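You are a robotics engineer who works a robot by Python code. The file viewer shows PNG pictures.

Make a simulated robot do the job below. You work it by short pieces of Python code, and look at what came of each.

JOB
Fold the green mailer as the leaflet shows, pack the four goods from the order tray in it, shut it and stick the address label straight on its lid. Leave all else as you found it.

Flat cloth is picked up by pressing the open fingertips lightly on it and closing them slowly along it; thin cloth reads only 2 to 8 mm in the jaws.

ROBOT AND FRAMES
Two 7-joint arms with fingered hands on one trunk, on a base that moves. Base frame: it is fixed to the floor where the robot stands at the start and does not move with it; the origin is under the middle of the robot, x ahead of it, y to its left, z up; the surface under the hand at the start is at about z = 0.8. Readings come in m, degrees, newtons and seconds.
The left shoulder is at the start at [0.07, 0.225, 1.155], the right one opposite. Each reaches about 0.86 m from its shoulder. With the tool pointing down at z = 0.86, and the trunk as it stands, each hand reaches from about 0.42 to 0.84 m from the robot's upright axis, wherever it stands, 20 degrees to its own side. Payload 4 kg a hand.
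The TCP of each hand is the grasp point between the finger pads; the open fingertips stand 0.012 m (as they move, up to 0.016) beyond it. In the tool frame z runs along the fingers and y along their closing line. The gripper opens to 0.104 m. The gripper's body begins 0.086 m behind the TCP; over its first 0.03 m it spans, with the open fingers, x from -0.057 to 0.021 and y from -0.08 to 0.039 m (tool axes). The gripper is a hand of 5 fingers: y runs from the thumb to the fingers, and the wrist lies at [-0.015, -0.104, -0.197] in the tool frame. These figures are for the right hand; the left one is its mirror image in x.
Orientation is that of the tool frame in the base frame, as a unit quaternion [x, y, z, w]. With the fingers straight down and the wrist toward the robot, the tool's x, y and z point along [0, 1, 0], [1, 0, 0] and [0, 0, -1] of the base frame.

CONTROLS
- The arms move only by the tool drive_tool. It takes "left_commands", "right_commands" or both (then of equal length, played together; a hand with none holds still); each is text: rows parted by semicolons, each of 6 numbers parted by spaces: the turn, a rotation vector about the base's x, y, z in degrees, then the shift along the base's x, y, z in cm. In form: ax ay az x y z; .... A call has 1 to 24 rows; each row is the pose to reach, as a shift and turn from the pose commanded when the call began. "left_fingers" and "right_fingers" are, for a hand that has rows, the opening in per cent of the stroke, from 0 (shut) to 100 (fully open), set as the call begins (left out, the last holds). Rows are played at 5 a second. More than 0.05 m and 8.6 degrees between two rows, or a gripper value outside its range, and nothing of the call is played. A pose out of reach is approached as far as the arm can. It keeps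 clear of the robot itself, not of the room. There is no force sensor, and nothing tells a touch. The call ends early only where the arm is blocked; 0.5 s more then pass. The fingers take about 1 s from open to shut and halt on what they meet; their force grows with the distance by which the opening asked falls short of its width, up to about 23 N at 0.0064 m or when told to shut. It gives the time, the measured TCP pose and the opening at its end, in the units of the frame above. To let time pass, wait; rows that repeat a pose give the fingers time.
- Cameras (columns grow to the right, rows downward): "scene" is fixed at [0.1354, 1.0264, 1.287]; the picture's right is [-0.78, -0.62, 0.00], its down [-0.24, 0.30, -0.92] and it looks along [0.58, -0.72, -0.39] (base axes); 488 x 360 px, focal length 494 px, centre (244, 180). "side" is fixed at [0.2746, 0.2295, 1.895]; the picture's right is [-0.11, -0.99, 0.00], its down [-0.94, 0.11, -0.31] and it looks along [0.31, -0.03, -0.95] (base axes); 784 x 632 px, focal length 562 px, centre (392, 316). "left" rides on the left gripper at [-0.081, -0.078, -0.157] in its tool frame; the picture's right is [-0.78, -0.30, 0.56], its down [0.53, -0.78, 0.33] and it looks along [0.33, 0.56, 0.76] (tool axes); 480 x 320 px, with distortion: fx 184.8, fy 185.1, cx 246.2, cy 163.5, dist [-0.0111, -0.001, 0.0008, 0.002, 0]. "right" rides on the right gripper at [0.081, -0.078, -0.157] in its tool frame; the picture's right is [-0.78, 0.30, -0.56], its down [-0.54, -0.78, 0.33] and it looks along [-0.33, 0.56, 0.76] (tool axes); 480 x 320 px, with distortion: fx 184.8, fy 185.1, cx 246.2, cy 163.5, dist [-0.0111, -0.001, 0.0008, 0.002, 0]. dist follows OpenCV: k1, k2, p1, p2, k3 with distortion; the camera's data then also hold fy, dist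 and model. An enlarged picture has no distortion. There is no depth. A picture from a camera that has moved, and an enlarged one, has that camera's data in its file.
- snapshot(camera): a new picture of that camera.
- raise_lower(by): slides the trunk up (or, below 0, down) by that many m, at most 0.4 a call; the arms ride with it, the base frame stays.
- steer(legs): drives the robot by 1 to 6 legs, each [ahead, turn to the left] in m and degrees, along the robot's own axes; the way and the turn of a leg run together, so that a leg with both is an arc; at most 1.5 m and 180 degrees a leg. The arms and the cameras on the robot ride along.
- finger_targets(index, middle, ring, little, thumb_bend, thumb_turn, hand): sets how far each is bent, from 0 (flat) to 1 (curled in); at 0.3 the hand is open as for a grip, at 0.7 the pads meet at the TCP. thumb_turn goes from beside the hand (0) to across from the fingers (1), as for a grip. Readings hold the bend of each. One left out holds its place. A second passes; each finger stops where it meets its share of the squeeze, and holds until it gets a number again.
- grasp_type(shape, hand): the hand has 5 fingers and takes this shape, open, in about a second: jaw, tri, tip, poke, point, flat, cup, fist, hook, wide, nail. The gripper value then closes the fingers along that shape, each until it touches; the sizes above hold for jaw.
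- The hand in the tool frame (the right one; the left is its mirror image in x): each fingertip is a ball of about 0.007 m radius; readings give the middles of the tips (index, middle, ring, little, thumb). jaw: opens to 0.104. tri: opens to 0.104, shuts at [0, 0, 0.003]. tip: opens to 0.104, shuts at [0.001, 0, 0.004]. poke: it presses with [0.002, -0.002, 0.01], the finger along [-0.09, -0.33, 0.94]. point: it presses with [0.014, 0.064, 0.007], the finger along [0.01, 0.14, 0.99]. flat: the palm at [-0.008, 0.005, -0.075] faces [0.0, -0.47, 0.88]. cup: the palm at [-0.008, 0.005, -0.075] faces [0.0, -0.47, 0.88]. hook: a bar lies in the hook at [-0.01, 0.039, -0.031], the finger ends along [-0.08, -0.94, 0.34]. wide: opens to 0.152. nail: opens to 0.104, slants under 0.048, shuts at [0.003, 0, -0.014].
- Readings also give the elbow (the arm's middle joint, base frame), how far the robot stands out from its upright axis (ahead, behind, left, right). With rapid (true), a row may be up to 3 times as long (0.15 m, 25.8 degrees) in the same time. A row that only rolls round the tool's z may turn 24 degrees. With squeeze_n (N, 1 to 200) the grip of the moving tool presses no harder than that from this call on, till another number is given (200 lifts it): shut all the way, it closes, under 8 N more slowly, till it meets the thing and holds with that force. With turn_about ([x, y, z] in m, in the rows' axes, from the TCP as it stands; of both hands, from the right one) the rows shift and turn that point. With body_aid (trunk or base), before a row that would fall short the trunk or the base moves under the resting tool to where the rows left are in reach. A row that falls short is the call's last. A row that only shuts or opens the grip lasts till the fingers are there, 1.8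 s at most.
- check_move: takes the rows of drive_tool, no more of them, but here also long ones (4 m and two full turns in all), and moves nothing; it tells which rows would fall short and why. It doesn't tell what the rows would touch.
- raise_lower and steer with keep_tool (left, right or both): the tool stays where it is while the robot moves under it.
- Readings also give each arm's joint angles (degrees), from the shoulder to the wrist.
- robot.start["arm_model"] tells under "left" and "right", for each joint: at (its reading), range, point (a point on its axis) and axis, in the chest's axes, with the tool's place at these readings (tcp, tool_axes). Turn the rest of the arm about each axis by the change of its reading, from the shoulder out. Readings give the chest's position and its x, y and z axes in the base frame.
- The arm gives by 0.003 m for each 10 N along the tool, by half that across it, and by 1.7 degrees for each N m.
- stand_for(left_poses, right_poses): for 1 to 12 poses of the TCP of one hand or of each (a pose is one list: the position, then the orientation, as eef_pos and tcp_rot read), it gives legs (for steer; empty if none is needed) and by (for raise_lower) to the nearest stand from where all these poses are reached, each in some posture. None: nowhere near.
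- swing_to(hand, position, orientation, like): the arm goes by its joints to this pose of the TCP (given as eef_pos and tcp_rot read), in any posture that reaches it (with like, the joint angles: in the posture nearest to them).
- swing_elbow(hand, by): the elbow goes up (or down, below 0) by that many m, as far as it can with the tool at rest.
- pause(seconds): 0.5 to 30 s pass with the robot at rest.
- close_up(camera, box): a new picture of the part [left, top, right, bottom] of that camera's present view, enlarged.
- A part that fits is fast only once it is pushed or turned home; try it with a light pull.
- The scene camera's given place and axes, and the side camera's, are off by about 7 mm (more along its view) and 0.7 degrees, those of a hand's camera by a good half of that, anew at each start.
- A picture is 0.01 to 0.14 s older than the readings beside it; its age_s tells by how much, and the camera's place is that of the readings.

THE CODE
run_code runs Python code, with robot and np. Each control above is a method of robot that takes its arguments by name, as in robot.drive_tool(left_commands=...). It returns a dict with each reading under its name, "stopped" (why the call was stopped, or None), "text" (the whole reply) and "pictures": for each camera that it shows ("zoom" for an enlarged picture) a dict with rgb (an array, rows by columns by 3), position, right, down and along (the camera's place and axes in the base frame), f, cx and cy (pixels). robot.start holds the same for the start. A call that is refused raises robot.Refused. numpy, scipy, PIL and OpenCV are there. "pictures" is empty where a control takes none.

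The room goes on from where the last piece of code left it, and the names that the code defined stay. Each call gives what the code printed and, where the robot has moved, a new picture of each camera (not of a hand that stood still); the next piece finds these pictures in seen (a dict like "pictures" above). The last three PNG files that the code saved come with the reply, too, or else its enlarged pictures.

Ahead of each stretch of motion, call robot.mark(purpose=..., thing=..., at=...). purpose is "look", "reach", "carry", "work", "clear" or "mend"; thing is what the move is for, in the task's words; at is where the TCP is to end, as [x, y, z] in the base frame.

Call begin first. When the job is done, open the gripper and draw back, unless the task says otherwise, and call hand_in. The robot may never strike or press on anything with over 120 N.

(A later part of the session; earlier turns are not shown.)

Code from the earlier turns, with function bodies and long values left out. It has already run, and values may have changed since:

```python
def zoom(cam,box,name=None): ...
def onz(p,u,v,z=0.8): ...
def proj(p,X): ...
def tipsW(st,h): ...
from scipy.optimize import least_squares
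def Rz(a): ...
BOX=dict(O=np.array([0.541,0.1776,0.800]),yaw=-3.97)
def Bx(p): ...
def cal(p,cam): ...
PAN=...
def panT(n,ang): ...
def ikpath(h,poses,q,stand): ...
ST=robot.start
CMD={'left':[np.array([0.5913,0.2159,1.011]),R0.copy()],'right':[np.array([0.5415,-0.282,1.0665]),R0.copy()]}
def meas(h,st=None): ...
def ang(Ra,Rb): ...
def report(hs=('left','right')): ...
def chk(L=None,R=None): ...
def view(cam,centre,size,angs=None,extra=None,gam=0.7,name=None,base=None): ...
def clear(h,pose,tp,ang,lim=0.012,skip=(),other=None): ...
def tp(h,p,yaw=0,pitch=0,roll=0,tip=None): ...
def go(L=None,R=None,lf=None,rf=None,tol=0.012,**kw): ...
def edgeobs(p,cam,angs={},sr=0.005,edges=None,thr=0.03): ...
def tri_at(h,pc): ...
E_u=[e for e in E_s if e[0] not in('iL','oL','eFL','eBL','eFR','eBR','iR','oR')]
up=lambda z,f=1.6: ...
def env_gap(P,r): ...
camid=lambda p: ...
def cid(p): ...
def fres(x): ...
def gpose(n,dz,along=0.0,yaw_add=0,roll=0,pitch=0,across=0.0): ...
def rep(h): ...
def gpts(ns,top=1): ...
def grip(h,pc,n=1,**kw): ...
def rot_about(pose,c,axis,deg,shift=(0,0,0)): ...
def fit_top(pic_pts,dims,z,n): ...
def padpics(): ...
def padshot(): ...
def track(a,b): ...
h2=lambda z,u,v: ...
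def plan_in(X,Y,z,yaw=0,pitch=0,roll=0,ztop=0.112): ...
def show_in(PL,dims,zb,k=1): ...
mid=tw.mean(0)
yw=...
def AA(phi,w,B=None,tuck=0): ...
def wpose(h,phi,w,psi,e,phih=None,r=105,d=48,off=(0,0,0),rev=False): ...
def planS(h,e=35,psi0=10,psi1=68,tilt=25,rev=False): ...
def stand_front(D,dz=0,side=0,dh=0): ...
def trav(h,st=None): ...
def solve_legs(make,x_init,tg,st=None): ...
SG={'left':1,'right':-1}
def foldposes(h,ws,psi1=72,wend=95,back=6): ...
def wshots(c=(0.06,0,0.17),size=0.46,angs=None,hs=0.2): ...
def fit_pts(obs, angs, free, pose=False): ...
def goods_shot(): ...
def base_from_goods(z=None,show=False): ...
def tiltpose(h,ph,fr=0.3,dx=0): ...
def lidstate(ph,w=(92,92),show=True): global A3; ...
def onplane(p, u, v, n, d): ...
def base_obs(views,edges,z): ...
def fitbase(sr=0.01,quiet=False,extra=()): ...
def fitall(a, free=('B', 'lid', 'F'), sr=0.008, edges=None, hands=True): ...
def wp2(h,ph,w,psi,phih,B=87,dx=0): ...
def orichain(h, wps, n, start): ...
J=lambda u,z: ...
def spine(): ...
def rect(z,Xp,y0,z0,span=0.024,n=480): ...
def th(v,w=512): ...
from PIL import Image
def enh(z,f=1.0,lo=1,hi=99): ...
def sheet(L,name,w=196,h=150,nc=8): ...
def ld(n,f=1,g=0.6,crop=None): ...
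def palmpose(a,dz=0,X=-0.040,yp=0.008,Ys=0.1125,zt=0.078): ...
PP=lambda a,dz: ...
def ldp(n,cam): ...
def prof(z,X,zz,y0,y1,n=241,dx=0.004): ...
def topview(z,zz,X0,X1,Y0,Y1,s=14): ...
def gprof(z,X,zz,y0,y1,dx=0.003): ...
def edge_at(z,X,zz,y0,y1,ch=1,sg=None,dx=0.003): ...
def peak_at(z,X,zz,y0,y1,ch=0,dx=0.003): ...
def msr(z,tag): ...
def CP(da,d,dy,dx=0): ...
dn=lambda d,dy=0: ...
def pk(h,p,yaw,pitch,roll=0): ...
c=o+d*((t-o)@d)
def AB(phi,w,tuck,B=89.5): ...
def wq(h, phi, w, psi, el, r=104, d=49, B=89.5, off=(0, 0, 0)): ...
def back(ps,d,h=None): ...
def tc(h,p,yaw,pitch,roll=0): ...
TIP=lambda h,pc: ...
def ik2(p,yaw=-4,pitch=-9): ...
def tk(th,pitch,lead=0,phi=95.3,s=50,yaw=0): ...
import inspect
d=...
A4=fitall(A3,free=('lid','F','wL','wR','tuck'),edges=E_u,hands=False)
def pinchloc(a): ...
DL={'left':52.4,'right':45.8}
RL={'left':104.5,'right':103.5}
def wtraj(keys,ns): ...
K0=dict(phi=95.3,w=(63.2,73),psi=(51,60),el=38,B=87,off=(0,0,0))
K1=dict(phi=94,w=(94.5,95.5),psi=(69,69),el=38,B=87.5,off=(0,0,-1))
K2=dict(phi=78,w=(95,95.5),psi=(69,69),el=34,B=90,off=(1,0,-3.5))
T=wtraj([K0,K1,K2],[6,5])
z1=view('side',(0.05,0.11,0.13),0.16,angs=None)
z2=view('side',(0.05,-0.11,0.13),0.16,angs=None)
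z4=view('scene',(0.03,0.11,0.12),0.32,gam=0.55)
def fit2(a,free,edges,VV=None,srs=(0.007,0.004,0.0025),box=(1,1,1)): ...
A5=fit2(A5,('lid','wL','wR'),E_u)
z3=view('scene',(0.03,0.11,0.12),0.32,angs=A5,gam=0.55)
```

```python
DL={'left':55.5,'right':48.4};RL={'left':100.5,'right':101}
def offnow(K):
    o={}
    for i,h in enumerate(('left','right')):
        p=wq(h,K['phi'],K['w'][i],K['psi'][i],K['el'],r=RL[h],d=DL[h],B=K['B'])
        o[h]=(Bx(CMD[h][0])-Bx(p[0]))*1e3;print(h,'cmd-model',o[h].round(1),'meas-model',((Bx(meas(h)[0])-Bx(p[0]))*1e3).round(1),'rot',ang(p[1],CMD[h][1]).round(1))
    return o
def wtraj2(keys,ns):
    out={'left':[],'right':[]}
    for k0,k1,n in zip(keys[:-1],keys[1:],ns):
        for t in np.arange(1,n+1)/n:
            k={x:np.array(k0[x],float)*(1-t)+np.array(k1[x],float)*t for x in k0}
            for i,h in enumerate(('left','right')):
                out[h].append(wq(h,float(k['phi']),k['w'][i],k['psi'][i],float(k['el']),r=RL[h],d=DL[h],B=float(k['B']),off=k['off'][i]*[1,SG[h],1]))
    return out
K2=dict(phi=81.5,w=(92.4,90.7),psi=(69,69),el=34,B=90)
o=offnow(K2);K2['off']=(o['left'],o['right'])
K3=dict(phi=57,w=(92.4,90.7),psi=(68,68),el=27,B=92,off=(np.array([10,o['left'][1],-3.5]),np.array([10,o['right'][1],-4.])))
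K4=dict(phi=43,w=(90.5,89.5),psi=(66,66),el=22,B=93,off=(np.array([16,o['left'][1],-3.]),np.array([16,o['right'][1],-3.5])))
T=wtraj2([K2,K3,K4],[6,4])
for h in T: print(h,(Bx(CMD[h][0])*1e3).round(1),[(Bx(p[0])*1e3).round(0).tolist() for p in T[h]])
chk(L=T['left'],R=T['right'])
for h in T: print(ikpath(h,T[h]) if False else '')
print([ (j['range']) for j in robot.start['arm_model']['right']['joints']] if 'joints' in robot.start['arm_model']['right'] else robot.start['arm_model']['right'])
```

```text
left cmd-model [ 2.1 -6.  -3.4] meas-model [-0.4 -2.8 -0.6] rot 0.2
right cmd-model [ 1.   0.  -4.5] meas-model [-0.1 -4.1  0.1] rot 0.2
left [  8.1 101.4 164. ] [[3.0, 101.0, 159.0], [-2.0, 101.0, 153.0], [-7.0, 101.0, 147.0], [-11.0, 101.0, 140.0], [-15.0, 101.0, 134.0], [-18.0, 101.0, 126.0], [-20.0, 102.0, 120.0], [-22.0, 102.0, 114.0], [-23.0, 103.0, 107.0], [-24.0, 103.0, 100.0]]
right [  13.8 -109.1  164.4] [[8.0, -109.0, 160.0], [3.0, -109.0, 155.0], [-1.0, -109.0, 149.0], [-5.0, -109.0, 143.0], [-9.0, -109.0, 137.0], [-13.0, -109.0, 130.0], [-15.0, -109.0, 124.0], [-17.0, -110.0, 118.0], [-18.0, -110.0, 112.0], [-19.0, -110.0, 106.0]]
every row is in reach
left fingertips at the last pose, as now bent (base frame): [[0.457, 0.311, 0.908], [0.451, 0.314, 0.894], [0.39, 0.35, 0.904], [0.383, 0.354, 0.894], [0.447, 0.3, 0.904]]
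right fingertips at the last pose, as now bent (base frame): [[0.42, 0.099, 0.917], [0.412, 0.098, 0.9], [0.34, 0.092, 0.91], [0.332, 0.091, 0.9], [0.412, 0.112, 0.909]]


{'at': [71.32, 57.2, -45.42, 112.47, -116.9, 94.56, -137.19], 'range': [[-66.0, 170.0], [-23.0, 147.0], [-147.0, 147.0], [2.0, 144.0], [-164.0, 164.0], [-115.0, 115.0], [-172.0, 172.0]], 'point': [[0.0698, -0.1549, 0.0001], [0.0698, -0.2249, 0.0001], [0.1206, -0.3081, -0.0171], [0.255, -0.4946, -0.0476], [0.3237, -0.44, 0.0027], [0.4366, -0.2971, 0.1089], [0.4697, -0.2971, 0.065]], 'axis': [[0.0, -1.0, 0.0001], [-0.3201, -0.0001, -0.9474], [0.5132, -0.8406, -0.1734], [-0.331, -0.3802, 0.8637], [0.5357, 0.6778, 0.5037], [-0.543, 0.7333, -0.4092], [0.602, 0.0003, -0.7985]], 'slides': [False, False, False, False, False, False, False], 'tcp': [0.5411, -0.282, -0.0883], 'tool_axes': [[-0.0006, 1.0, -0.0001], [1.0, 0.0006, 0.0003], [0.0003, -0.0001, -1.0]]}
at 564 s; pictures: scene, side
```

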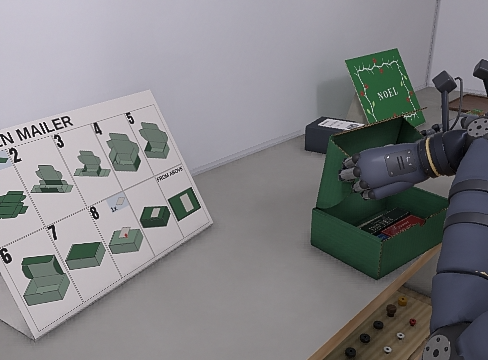

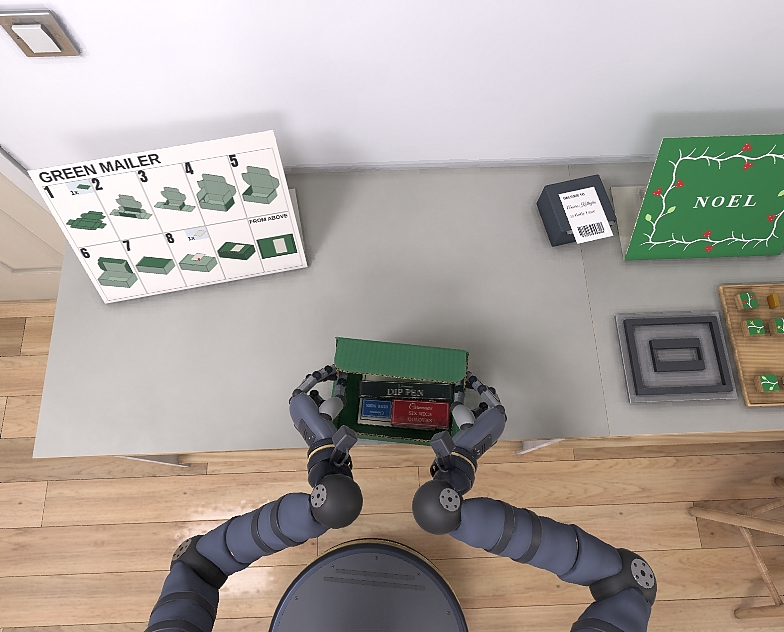

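```python
robot.mark(purpose='work',thing='lid of the mailer',at=list(map(float,T['right'][5][0])))
ok=go(L=T['left'][:6],R=T['right'][:6])
report()
A6=dict(A5);A6.update(B=92,lid=29);BOX['O']=BOX['O']+Rz(BOX['yaw'])@[0.006,0,0]
z3=view('scene',(0.0,0.11,0.11),0.32,angs=A6,gam=0.55);z4=view('scene',(0.0,0.11,0.11),0.32,gam=0.55)
Image.fromarray(np.hstack([up(z3),up(z4)])).save('c.png')
z=wshots(c=(0.0,0,0.11),size=0.42,angs=None,hs=0.26)
```

```text
left tcp(box) [-20.4 105.1 132.3] err mm [-1.3  4.   5.9] deg [-0.3 -0.5  1. ] w 0.0 q [ 24  17 -53 120 -36 -95 134] el [0.17 0.59 0.87]
right tcp(box) [ -16.4 -112.3  137.8] err mm [-4.4 -2.3  7.6] deg [-0.1 -0.8 -0.9] w 0.0001 q [  35   32  -63  124  -24 -100  148] el [ 0.07 -0.09  0.93]
t 566.0 chest z 1.1605
at 566 s; pictures: scene, right, left, side, c.png, a.png, b.png
```

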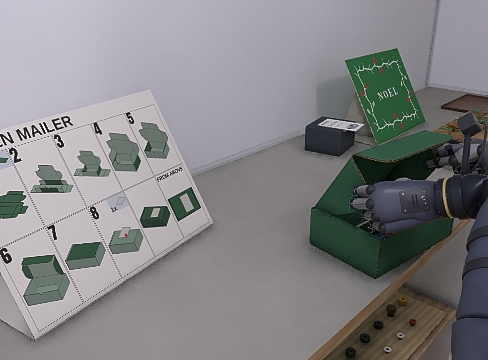

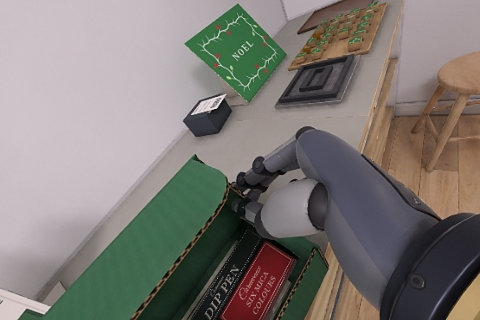

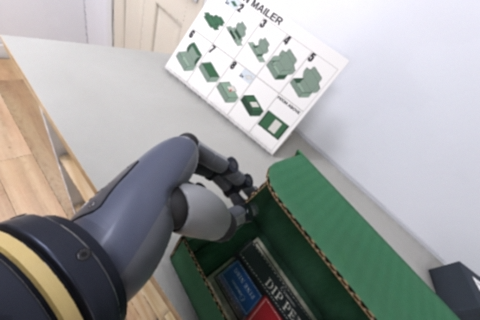

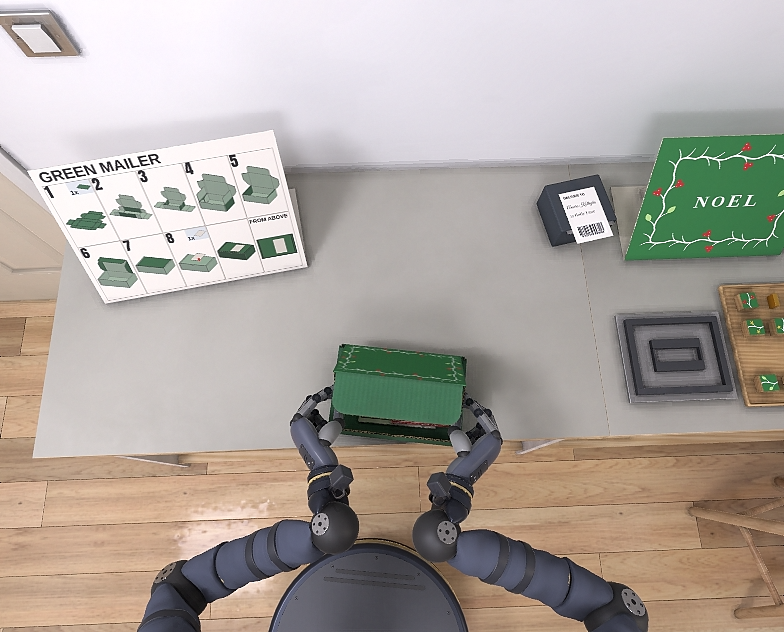

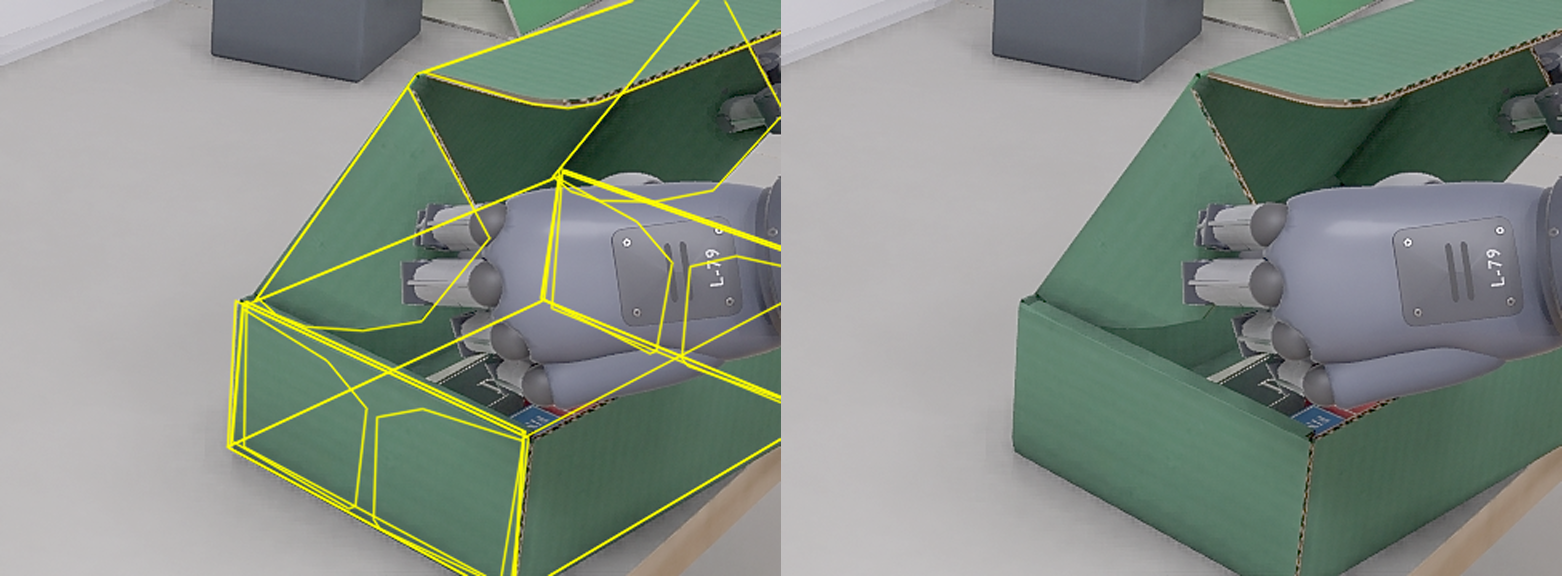

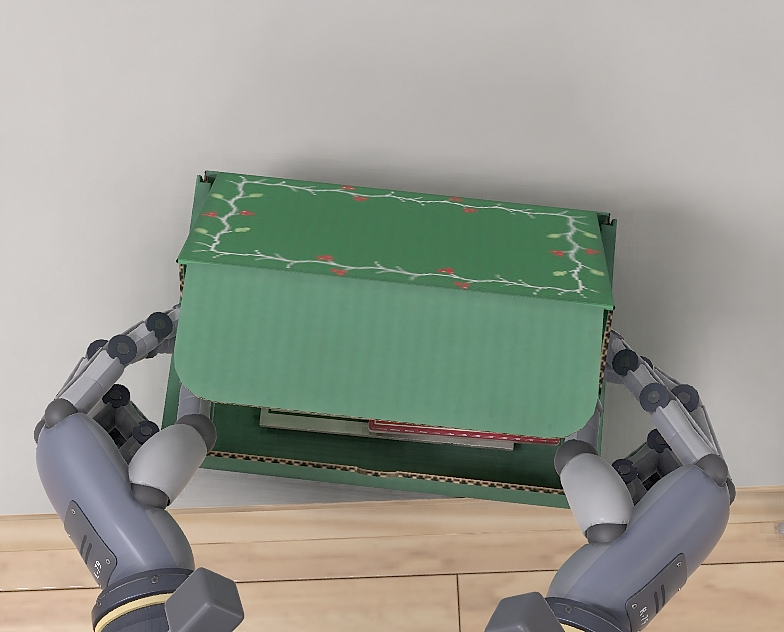

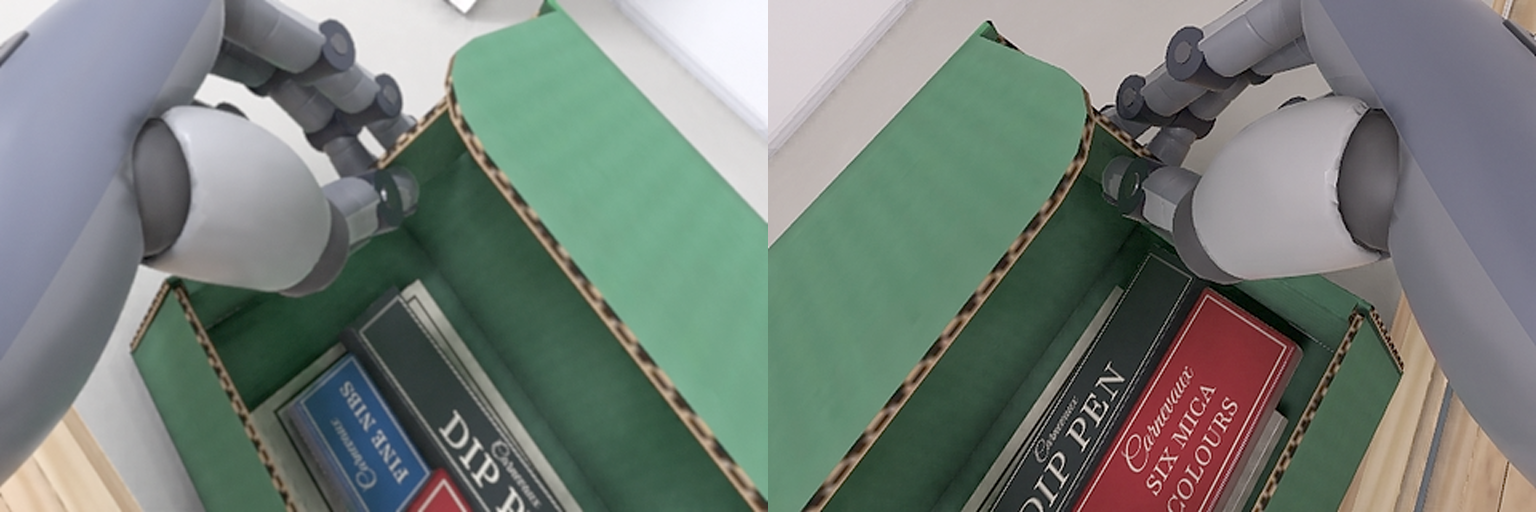

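```python
E_c=[e for e in E_u if e[0]!='wL' or e[1][0]>280]
A6=fit2(A6,('lid','wL','wR'),E_u)
pinchloc(A6)
z1=view('side',(0.04,0.11,0.09),0.14,gam=0.6);z2=view('side',(0.04,-0.11,0.09),0.14,gam=0.6)
Image.fromarray(np.hstack([z1['im'],z2['im']])).save('a.png')
z3=view('scene',(0.04,0.11,0.085),0.14,gam=0.5);z4=view('scene',(0.04,-0.11,0.095),0.16,gam=0.4)
Image.fromarray(np.hstack([up(z3),up(z4)])).save('b.png')
z5=view('right',(0.04,-0.11,0.08),0.16,gam=0.45);z6=view('right',(0.04,-0.11,0.08),0.16,gam=0.45,angs=A6)
Image.fromarray(np.hstack([up(z5),up(z6)])).save('c.png')
```

```text
box [0.4549 0.2038 0.8005] -12.54 [1, 0, 42, 42, 15] med 0.24 {'lid': 28.8, 'wL': 90.9, 'wR': 99.0} phi 59.2
left tips r,d,n [[101.8, 44.0, 2.0], [92.2, 59.9, 1.4], [100.3, 57.3, 14.1]] tcp 98.2 54.3 4.5
right tips r,d,n [[104.3, 33.4, -6.8], [94.7, 48.2, -13.2], [103.9, 48.0, 1.1]] tcp 100.0 45.5 -7.6
at 566 s; pictures: a.png, b.png, c.png
```

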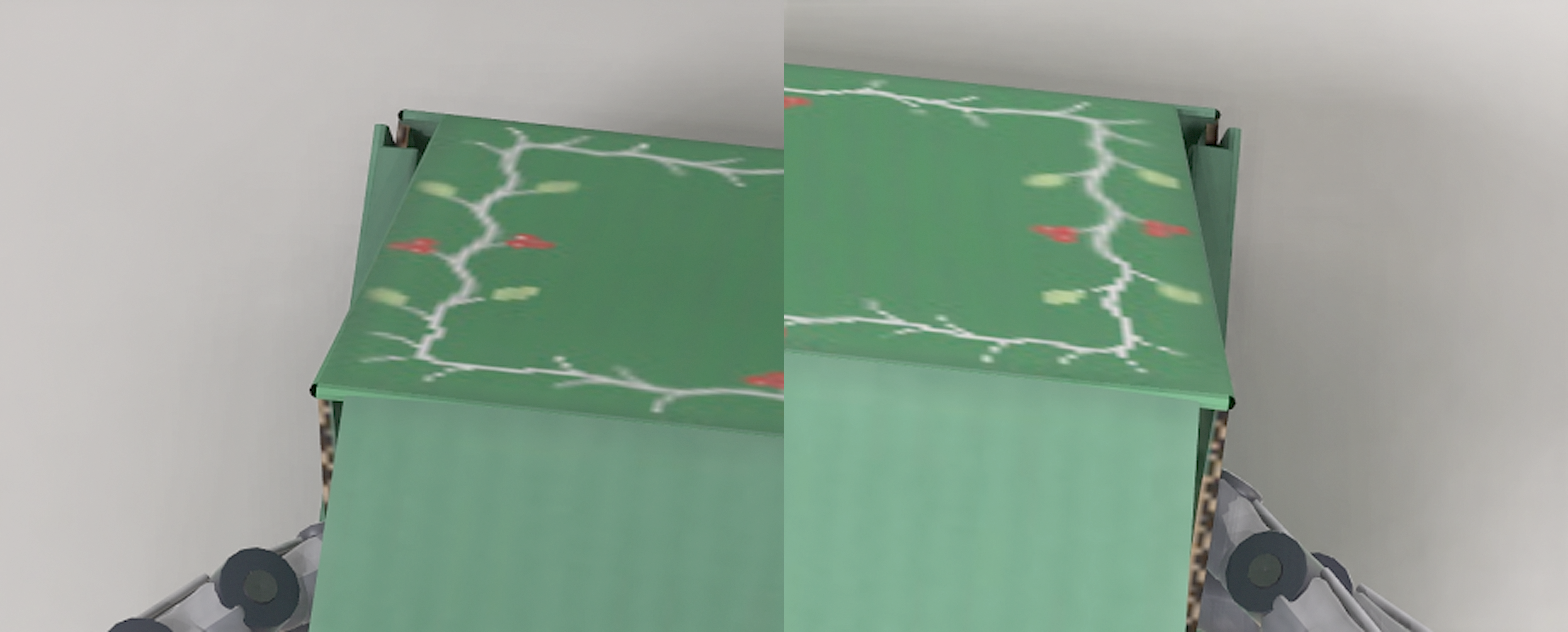

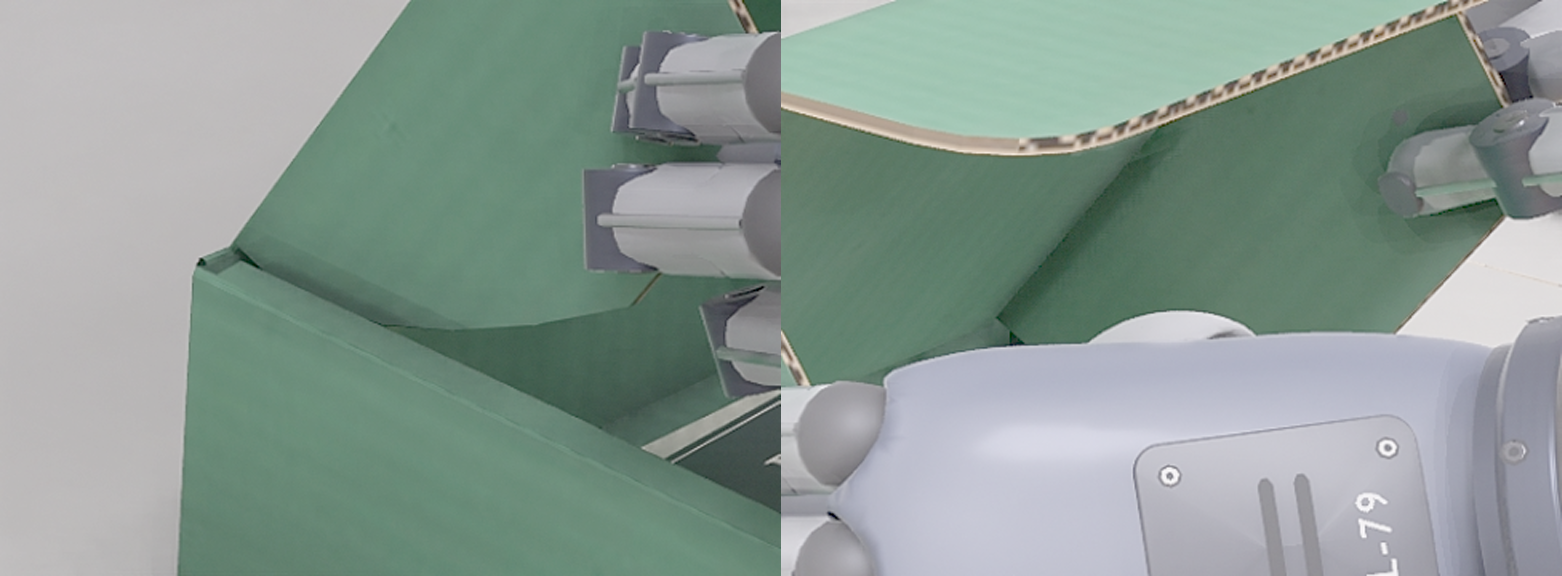

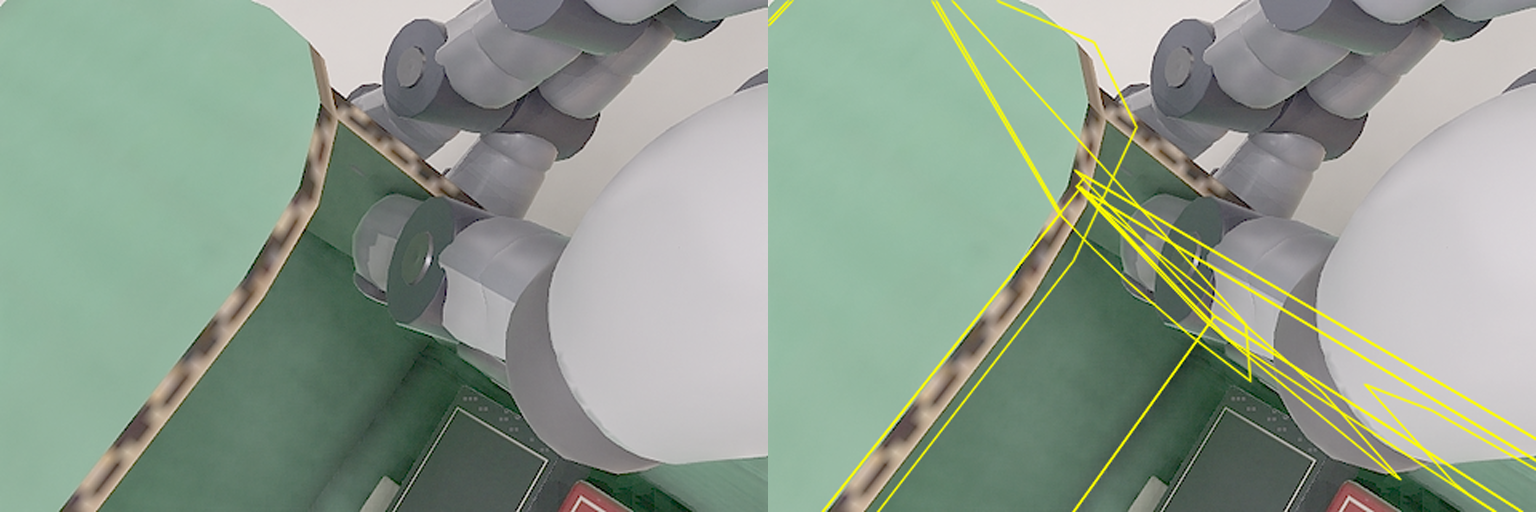

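```python
A6.update(wR=90)
pinchloc(A6)
DL={'left':54.3,'right':46.5};RL={'left':98.2,'right':100}
K3=dict(phi=59.2,w=(91,90),psi=(68,68),el=27,B=92)
o=offnow(K3);K3['off']=(o['left'],o['right'])
for h in ('left','right'):
    tl=(tipsW(ST,h)-meas(h)[0])@meas(h)[1]
    print(h,'now',clear(h,meas(h),tl,A6,lim=0.03,skip=('wL','wR')))
    for phi,el,psi in [(50,24,67),(46,22,66),(46,18,66),(43,22,66),(43,18,66),(43,18,62),(40,18,62),(40,14,62),(38,14,62)]:
        a=dict(A6);a.update(B=93,lid=87-phi);ps=wq(h,phi,90,psi,el,r=RL[h],d=DL[h],B=93)
        print('  ',phi,el,psi,(Bx(ps[0])*1e3).round(0),clear(h,ps,tl,a,lim=0.022,skip=('wL','wR','eFL','eFR','eBL','eBR','iL','iR','oL','oR')))
```

```text
left tips r,d,n [[101.8, 44.0, 2.0], [92.2, 59.9, 1.4], [100.3, 57.3, 14.1]] tcp 98.2 54.3 4.5
right tips r,d,n [[104.3, 34.6, -1.4], [94.7, 50.2, -5.5], [103.9, 47.7, 8.6]] tcp 100.0 46.6 -0.3
left cmd-model [ 2.1 -6.7 -6. ] meas-model [ 0.  -3.  -0.1] rot 0.5
right cmd-model [ 3.7  1.4 -7.7] meas-model [-0.1 -1.8 -0.1] rot 0.5
left now 
   50 24 67 [-33. 110. 116.] sL/t1:20
   46 22 66 [-36. 110. 108.] sL/t1:13 sL/f1:18 sL/f2:19 sL/f3:20
   46 18 66 [-36. 110. 108.] sL/t1:12 sL/f2:16 sL/f1:17 sL/f3:18 sL/t2:20 F/f3:20 F/f2:21
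   43 22 66 [-37. 110. 103.] sL/t1:7 sL/f1:12 sL/f2:15 sL/t4:19 sL/f3:19 F/f2:19 sL/t2:20
   43 18 66 [-37. 110. 103.] sL/t1:7 sL/f1:12 sL/f2:12 F/f2:17 sL/t2:17 sL/f3:18 F/f3:19
   43 18 62 [-37. 110. 103.] sL/t1:7 sL/f1:12 sL/f2:15 sL/t2:18 sL/t4:19 F/f2:19 sL/f3:20
   40 18 62 [-38. 110.  97.] sL/t1:1 sL/f1:7 sL/f2:12 sL/t4:14 F/f2:16 sL/t2:16 sL/f4:16
   40 14 62 [-38. 110.  97.] sL/t1:1 sL/f1:7 sL/f2:11 F/f2:14 sL/t4:14 sL/t2:14 sL/f4:15
   38 14 62 [-39. 110.  93.] sL/t1:-2 sL/f1:4 sL/f2:11 sL/t4:11 sL/f4:12 F/f2:13 sL/t2:14
right now tuck/thenar:28 lid/t0:28
   50 24 67 [ -28. -110.  122.] tuck/thenar:19
   46 22 66 [ -31. -110.  115.] tuck/thenar:17 sR/t1:21 sR/f3:21
   46 18 66 [ -31. -110.  115.] sR/f3:18 sR/t3:21 sR/t1:21 sR/f2:21 tuck/thenar:22 F/f3:22
   43 22 66 [ -33. -110.  110.] tuck/thenar:13 sR/t1:15 sR/f3:19 sR/f2:20 sR/f1:21
   43 18 66 [ -33. -110.  110.] sR/t1:15 sR/f3:17 sR/f2:17 tuck/thenar:18 sR/t3:19 F/f3:19 sR/t2:20
   43 18 62 [ -33. -110.  110.] sR/t1:16 sR/f2:19 sR/f3:19 tuck/thenar:20 sR/t3:20 sR/t2:21 sR/f1:21
   40 18 62 [ -35. -110.  104.] sR/t1:10 sR/f2:15 sR/f1:16 tuck/thenar:16 sR/t2:17 sR/f3:18 sR/t3:20
   40 14 62 [ -35. -110.  104.] sR/t1:10 sR/f2:13 sR/t2:15 sR/f1:16 sR/f3:17 F/f2:18 F/t2:18
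   38 14 62 [ -36. -110.  100.] sR/t1:6 sR/f2:11 sR/f1:13 sR/t2:13 F/f2:16 F/t2:16 sR/f3:18
at 566 s; pictures: none, as the robot has not moved
```

```python
K4=dict(phi=44,w=(90,89.5),psi=(68,66),el=19,B=93,off=(np.array([18,o['left'][1]+1.5,-6.]),np.array([19,o['right'][1]-1.5,-7.5])))
T=wtraj2([K3,K4],[5])
for h in T: print(h,(Bx(CMD[h][0])*1e3).round(1),[(Bx(p[0])*1e3).round(0).tolist() for p in T[h]])
robot.mark(purpose='work',thing='lid of the mailer',at=list(map(float,T['right'][-1][0])))
ok=go(L=T['left'],R=T['right'],tol=0.016)
report()
A7=dict(A6);A7.update(B=93,lid=43,wL=90,wR=90);BOX['O']=BOX['O']+Rz(BOX['yaw'])@[0.013,0,0]
z3=view('scene',(0.0,0.11,0.10),0.32,angs=A7,gam=0.55);z4=view('scene',(0.0,0.11,0.10),0.32,gam=0.55)
Image.fromarray(np.hstack([up(z3),up(z4)])).save('c.png')
z=wshots(c=(0.0,0,0.11),size=0.42,angs=A7,hs=0.26)
```

```text
left [-21.8 102.1 126.4] [[-22.0, 103.0, 121.0], [-21.0, 103.0, 116.0], [-21.0, 104.0, 110.0], [-20.0, 104.0, 104.0], [-19.0, 105.0, 99.0]]
right [ -14.4 -108.4  130.2] [[-15.0, -109.0, 125.0], [-15.0, -109.0, 120.0], [-15.0, -110.0, 115.0], [-14.0, -110.0, 109.0], [-14.0, -110.0, 104.0]]
left tcp(box) [-20.  107.7 101. ] err mm [-0.6  3.3  2.4] deg [-0.5 -0.3  0.9] w 0.0 q [ 20  20 -56 115 -46 -85 145] el [0.15 0.61 0.87]
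right tcp(box) [ -15.9 -111.7  109.5] err mm [-2.5 -0.8  5.6] deg [-0.1 -0.6 -0.8] w 0.0001 q [ 28  33 -64 120 -37 -90 154] el [ 0.04 -0.09  0.91]
t 567.5 chest z 1.1609
at 567 s; pictures: scene, right, left, side, c.png, a.png, b.png
```

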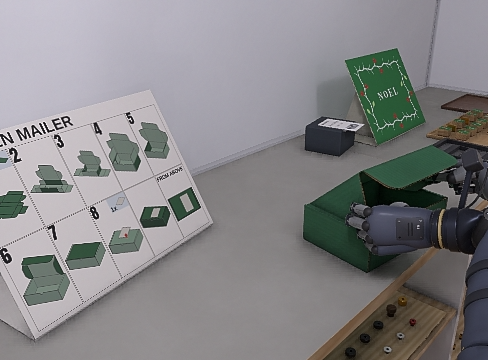

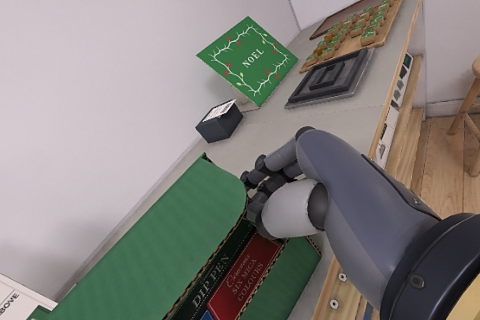

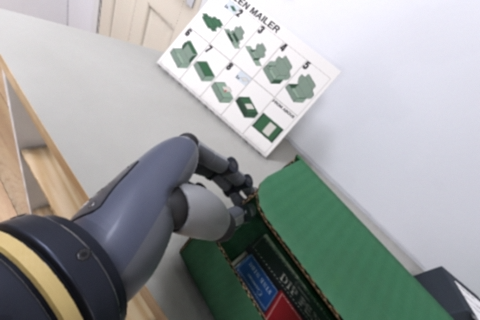

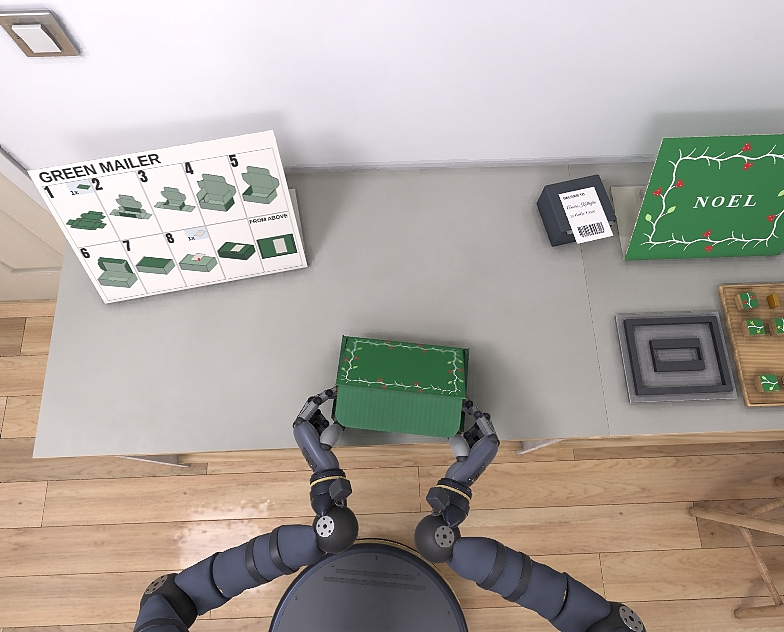

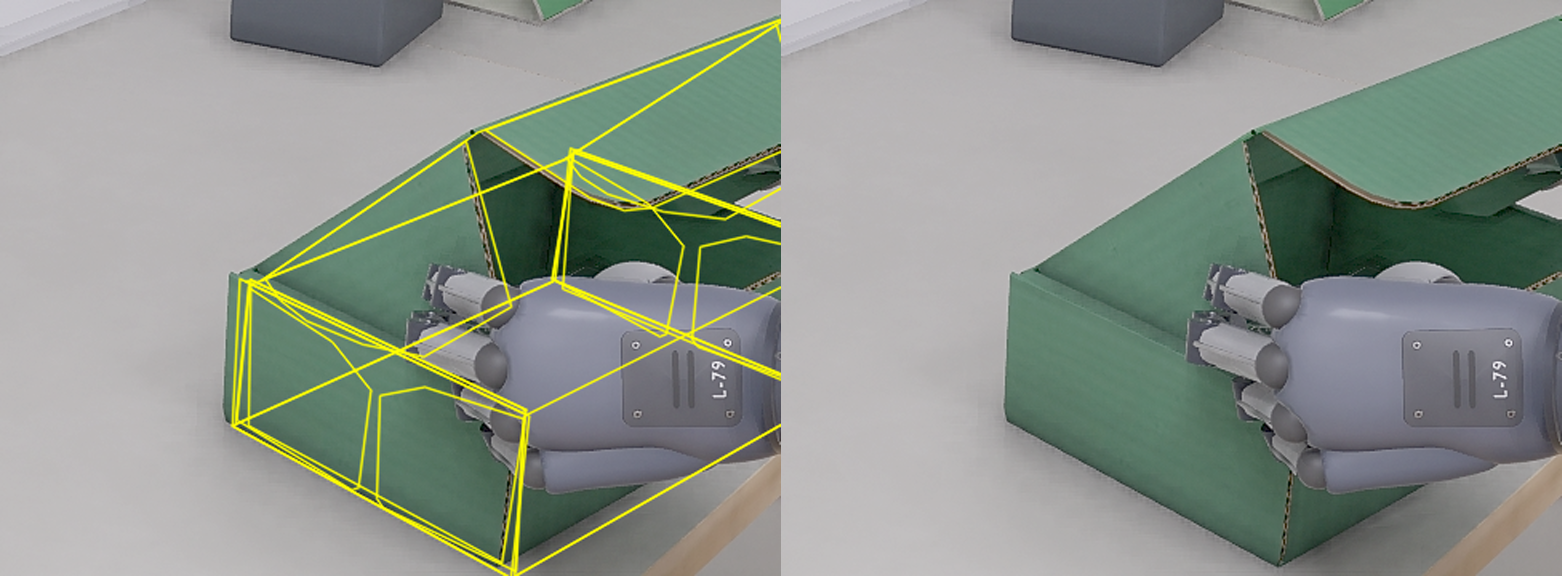

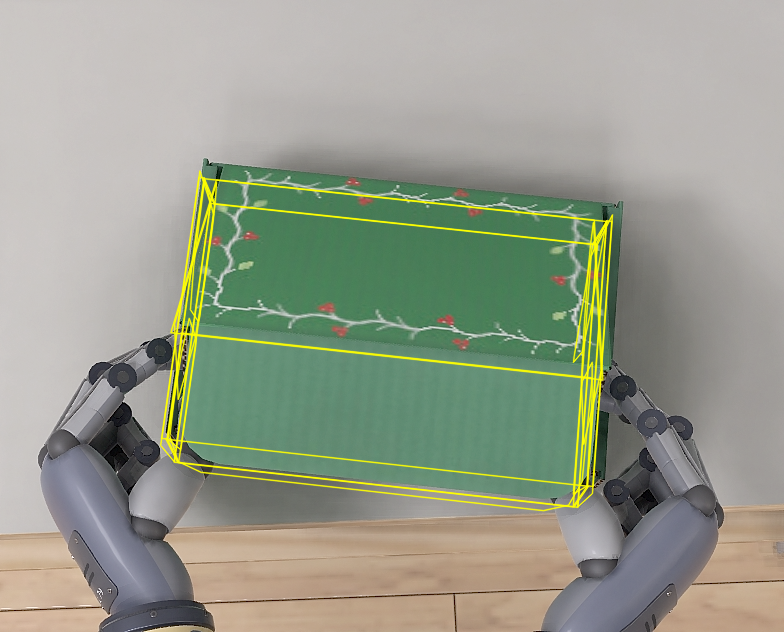

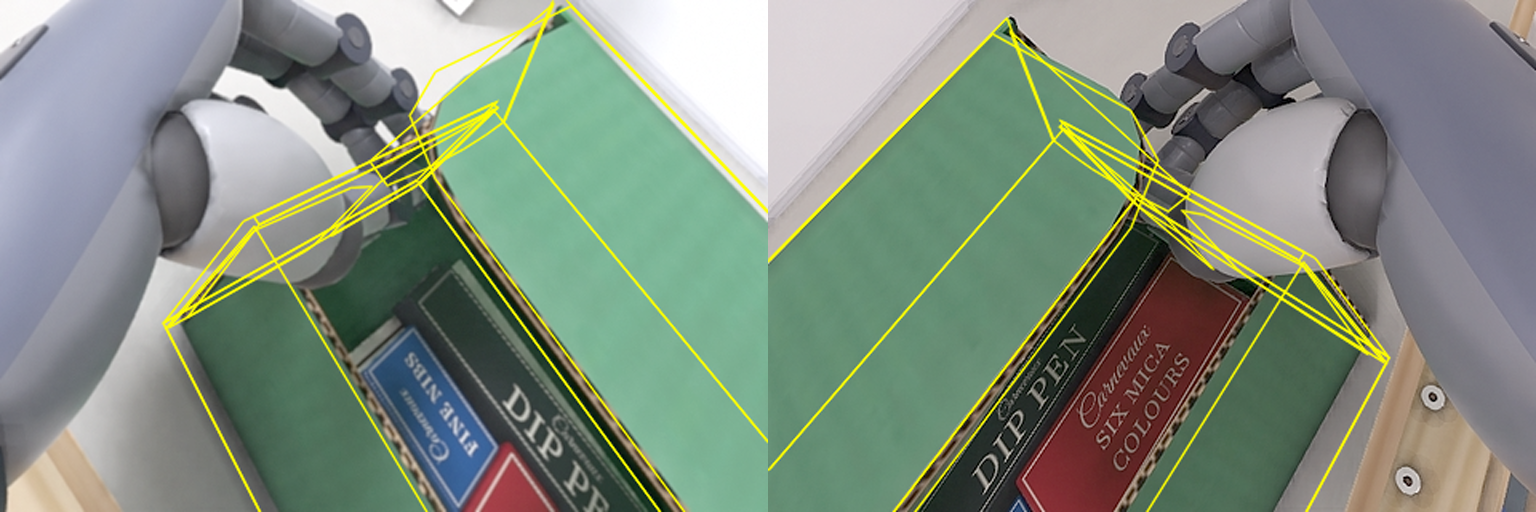

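```python
BOX['O']=BOX['O']+Rz(BOX['yaw'])@[0.008,-0.002,0]
E_l=[('tuck',(366,-80),(366,80)),('F',(-149.5,-100),(-149.5,-15)),('F',(-149.5,15),(-149.5,100)),('F',(-76,-110),(-76,110)),('tuck',(303,102.5),(345,102.5)),('tuck',(303,-102.5),(345,-102.5))]
VV=[('side',zoom('side',[315,325,480,458])),('scene',zoom('scene',[290,140,470,273])),('left',zoom('left',[180,140,450,320])),('right',zoom('right',[70,140,340,320]))]
A7.update(lid=44)
A7=fit2(A7,('lid','tuck'),[e for e in E_l if e[1][0]!=-76],VV=VV,srs=(0.004,0.003,0.002))
pinchloc(A7)
z3=view('scene',(0.0,0.11,0.10),0.32,angs=A7,gam=0.55)
Image.fromarray(up(z3)).save('c.png')
z=wshots(c=(0.0,0,0.11),size=0.32,angs=A7,hs=0.26)
```

```text
box [0.4741 0.1983 0.8005] -11.08 [25, 33, 19, 16] med 0.54 {'lid': 43.9, 'tuck': 59.5} phi 43.1
left tips r,d,n [[99.9, 45.7, -0.8], [91.8, 61.6, -2.9], [99.6, 59.7, 9.6]] tcp 96.8 55.6 1.4
right tips r,d,n [[103.5, 40.6, -2.5], [98.3, 61.0, -3.2], [105.1, 51.9, 9.3]] tcp 103.7 50.4 1.7
at 567 s; pictures: c.png, a.png, b.png
```

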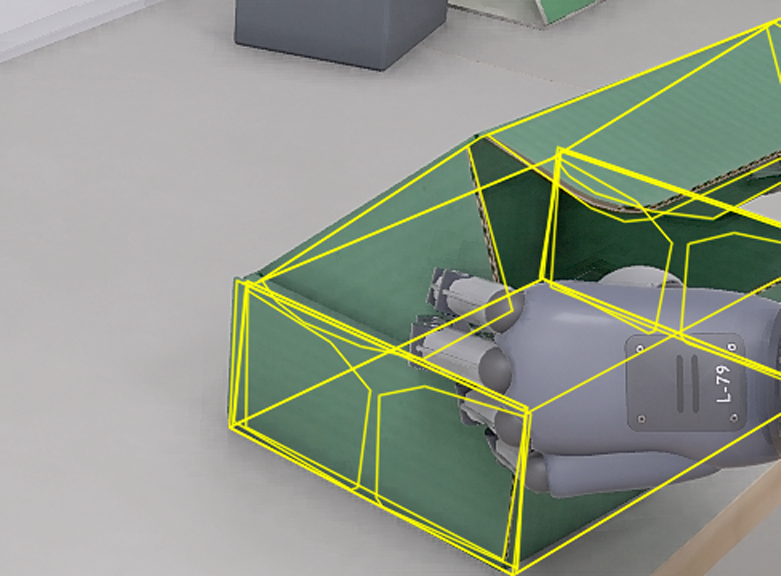

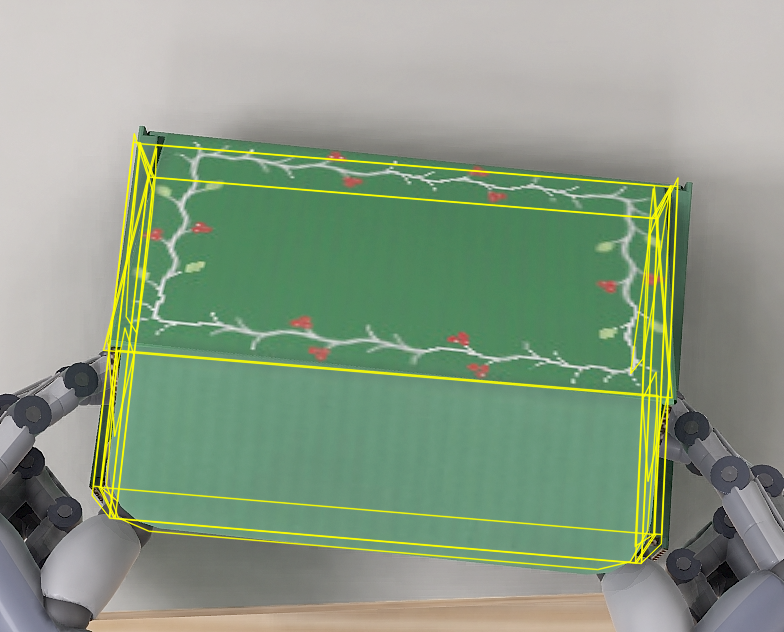

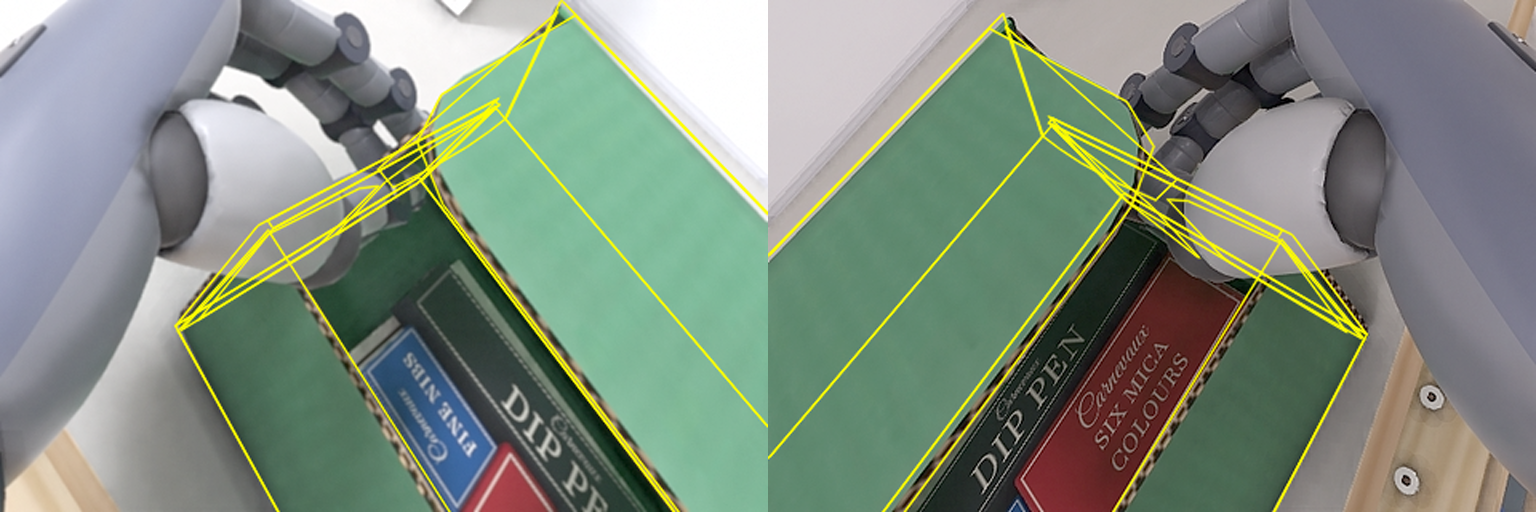

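```python
zs=z[0]
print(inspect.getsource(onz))
c=[onz(zs,q,BOX['O'][2]+0.077) for q in ((139,128),(691,184))]
print([(Bx(np.array(x).ravel())*1e3).round(1) for x in c])
cl,cr=[np.array(x).ravel() for x in c];d=cl-cr;yw=np.degrees(np.arctan2(-d[0],d[1]));mid=(cl+cr)/2
print('yaw',yw,'len',np.linalg.norm(d),'O',mid-Rz(yw)@[0.0785,0,0.077])
HB=np.array([74.3,0,74.4])
def lidv(phi): a=np.radians(phi);return np.array([-np.cos(a),0,np.sin(a)]),np.array([np.sin(a),0,np.cos(a)])
def thumbG(phi,th,s=48):
    l,_=lidv(phi);t,n=lidv(phi-th);return HB+149.5*l+s*t+9.5*n
def tucktip(phi,th):
    l,_=lidv(phi);t,n=lidv(phi-th);return HB+149.5*l+67*t+3*n
def cg(phi,th,pitch,pc=58,s=48,Y=30,yaw=0,off=(0,0,0)):
    G=thumbG(phi,th,s)+[0,Y,0]+np.array(off,float)
    return tp('right',G/1e3,yaw,pitch,0,tip=tri_at('right',pc)[4])
def fgap(ps,phi,pc=58):
    F=Bx(ps[0]+tri_at('right',pc)[:2]@ps[1].T)*1e3;l,n=lidv(phi);return ((F-HB)@l).round(0),((F-HB)@n-10).round(1)
for phi,th,pt in [(43,59,10),(43,68,10),(43,68,15),(40,85,20),(36,100,28),(34,107,30),(30,107,34),(26,107,38),(23,105,40)]:
    ps=cg(phi,th,pt);a=dict(A7);a.update(lid=87-phi,tuck=th)
    print(phi,th,pt,'G',thumbG(phi,th).round(0),'tip',tucktip(phi,th).round(0),'fingers r,gap',fgap(ps,phi),clear('right',ps,tri_at('right',58),a,lim=0.012))
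```

```text
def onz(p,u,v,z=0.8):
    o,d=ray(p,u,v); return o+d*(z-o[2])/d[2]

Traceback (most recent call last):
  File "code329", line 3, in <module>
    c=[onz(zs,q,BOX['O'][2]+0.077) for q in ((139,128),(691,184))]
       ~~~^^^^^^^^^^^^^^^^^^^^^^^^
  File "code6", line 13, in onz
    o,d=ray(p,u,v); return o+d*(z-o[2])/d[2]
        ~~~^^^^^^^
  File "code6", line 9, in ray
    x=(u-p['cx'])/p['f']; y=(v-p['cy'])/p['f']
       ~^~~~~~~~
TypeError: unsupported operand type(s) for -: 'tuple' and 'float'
at 567 s; pictures: none, as the robot has not moved
```

```python
c=[onz(zs,*q,BOX['O'][2]+0.077) for q in ((139,128),(691,184))]
print([(Bx(np.array(x).ravel())*1e3).round(1) for x in c])
cl,cr=[np.array(x).ravel() for x in c];d=cl-cr;yw=np.degrees(np.arctan2(-d[0],d[1]));mid=(cl+cr)/2
print('yaw',yw,'len',np.linalg.norm(d),'O',mid-Rz(yw)@[0.0785,0,0.077])
HB=np.array([74.3,0,74.4])
def lidv(phi): a=np.radians(phi);return np.array([-np.cos(a),0,np.sin(a)]),np.array([np.sin(a),0,np.cos(a)])
def thumbG(phi,th,s=48):
    l,_=lidv(phi);t,n=lidv(phi-th);return HB+149.5*l+s*t+9.5*n
def tucktip(phi,th):
    l,_=lidv(phi);t,n=lidv(phi-th);return HB+149.5*l+67*t+3*n
def cg(phi,th,pitch,pc=58,s=48,Y=30,yaw=0,off=(0,0,0)):
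    G=thumbG(phi,th,s)+[0,Y,0]+np.array(off,float)
    return tp('right',G/1e3,yaw,pitch,0,tip=tri_at('right',pc)[4])
def fgap(ps,phi,pc=58):
    F=Bx(ps[0]+tri_at('right',pc)[:2]@ps[1].T)*1e3;l,n=lidv(phi);return ((F-HB)@l).round(0),((F-HB)@n-10).round(1)
for phi,th,pt in [(43,59,10),(43,68,10),(43,68,15),(40,85,20),(36,100,28),(34,107,30),(30,107,34),(26,107,38),(23,105,40)]:
    ps=cg(phi,th,pt);a=dict(A7);a.update(lid=87-phi,tuck=th)
    print(phi,th,pt,'G',thumbG(phi,th).round(0),'tip',tucktip(phi,th).round(0),'fingers r,gap',fgap(ps,phi),clear('right',ps,tri_at('right',58),a,lim=0.012))
```

```text
[array([ 80.6, 115.8,  77. ]), array([  75.6, -123.2,   77. ])]
yaw -12.271905066657908 len 0.2390207364375714 O [0.4732 0.1963 0.8005]
43 59 10 G [-84.   0. 172.] tip [-100.    0.  161.] fingers r,gap (array([137., 137.]), array([12.9, 12.9])) tuck/t4:-1
43 68 10 G [-83.   0. 165.] tip [-97.   0. 151.] fingers r,gap (array([130., 130.]), array([8.2, 8.2])) tuck/t4:-1 lid/t0:8 lid/t1:8
43 68 15 G [-83.   0. 165.] tip [-97.   0. 151.] fingers r,gap (array([136., 136.]), array([12., 12.])) tuck/t4:-1
40 85 20 G [-81.   0. 143.] tip [-90.   0. 125.] fingers r,gap (array([125., 125.]), array([7.3, 7.3])) tuck/t4:-1 lid/t0:8 lid/t1:8
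36 100 28 G [-76.   0. 123.] tip [-79.   0. 103.] fingers r,gap (array([117., 117.]), array([7.9, 7.9])) tuck/t4:-1 lid/f2:8 lid/t0:8 lid/t1:8 tuck/f2:9
34 107 30 G [-73.   0. 115.] tip [-72.   0.  95.] fingers r,gap (array([111., 111.]), array([8.1, 8.1])) tuck/t4:-1 lid/f2:5 tuck/f2:6 lid/t0:8 lid/t1:8
30 107 34 G [-75.   0. 105.] tip [-73.   0.  85.] fingers r,gap (array([111., 111.]), array([8.1, 8.1])) tuck/t4:-1 lid/f2:5 tuck/f2:6 lid/t0:8 lid/t1:8
26 107 38 G [-77.   0.  94.] tip [-74.   0.  74.] fingers r,gap (array([111., 111.]), array([8.1, 8.1])) tuck/t4:-1 lid/f2:5 tuck/f2:6 lid/t0:8 lid/t1:8
23 105 40 G [-79.   0.  87.] tip [-76.   0.  67.] fingers r,gap (array([111., 111.]), array([7.4, 7.4])) tuck/t4:-1 lid/f2:5 F/t4:5 tuck/f2:7 lid/t0:8 lid/t1:8
at 567 s; pictures: none, as the robot has not moved
```

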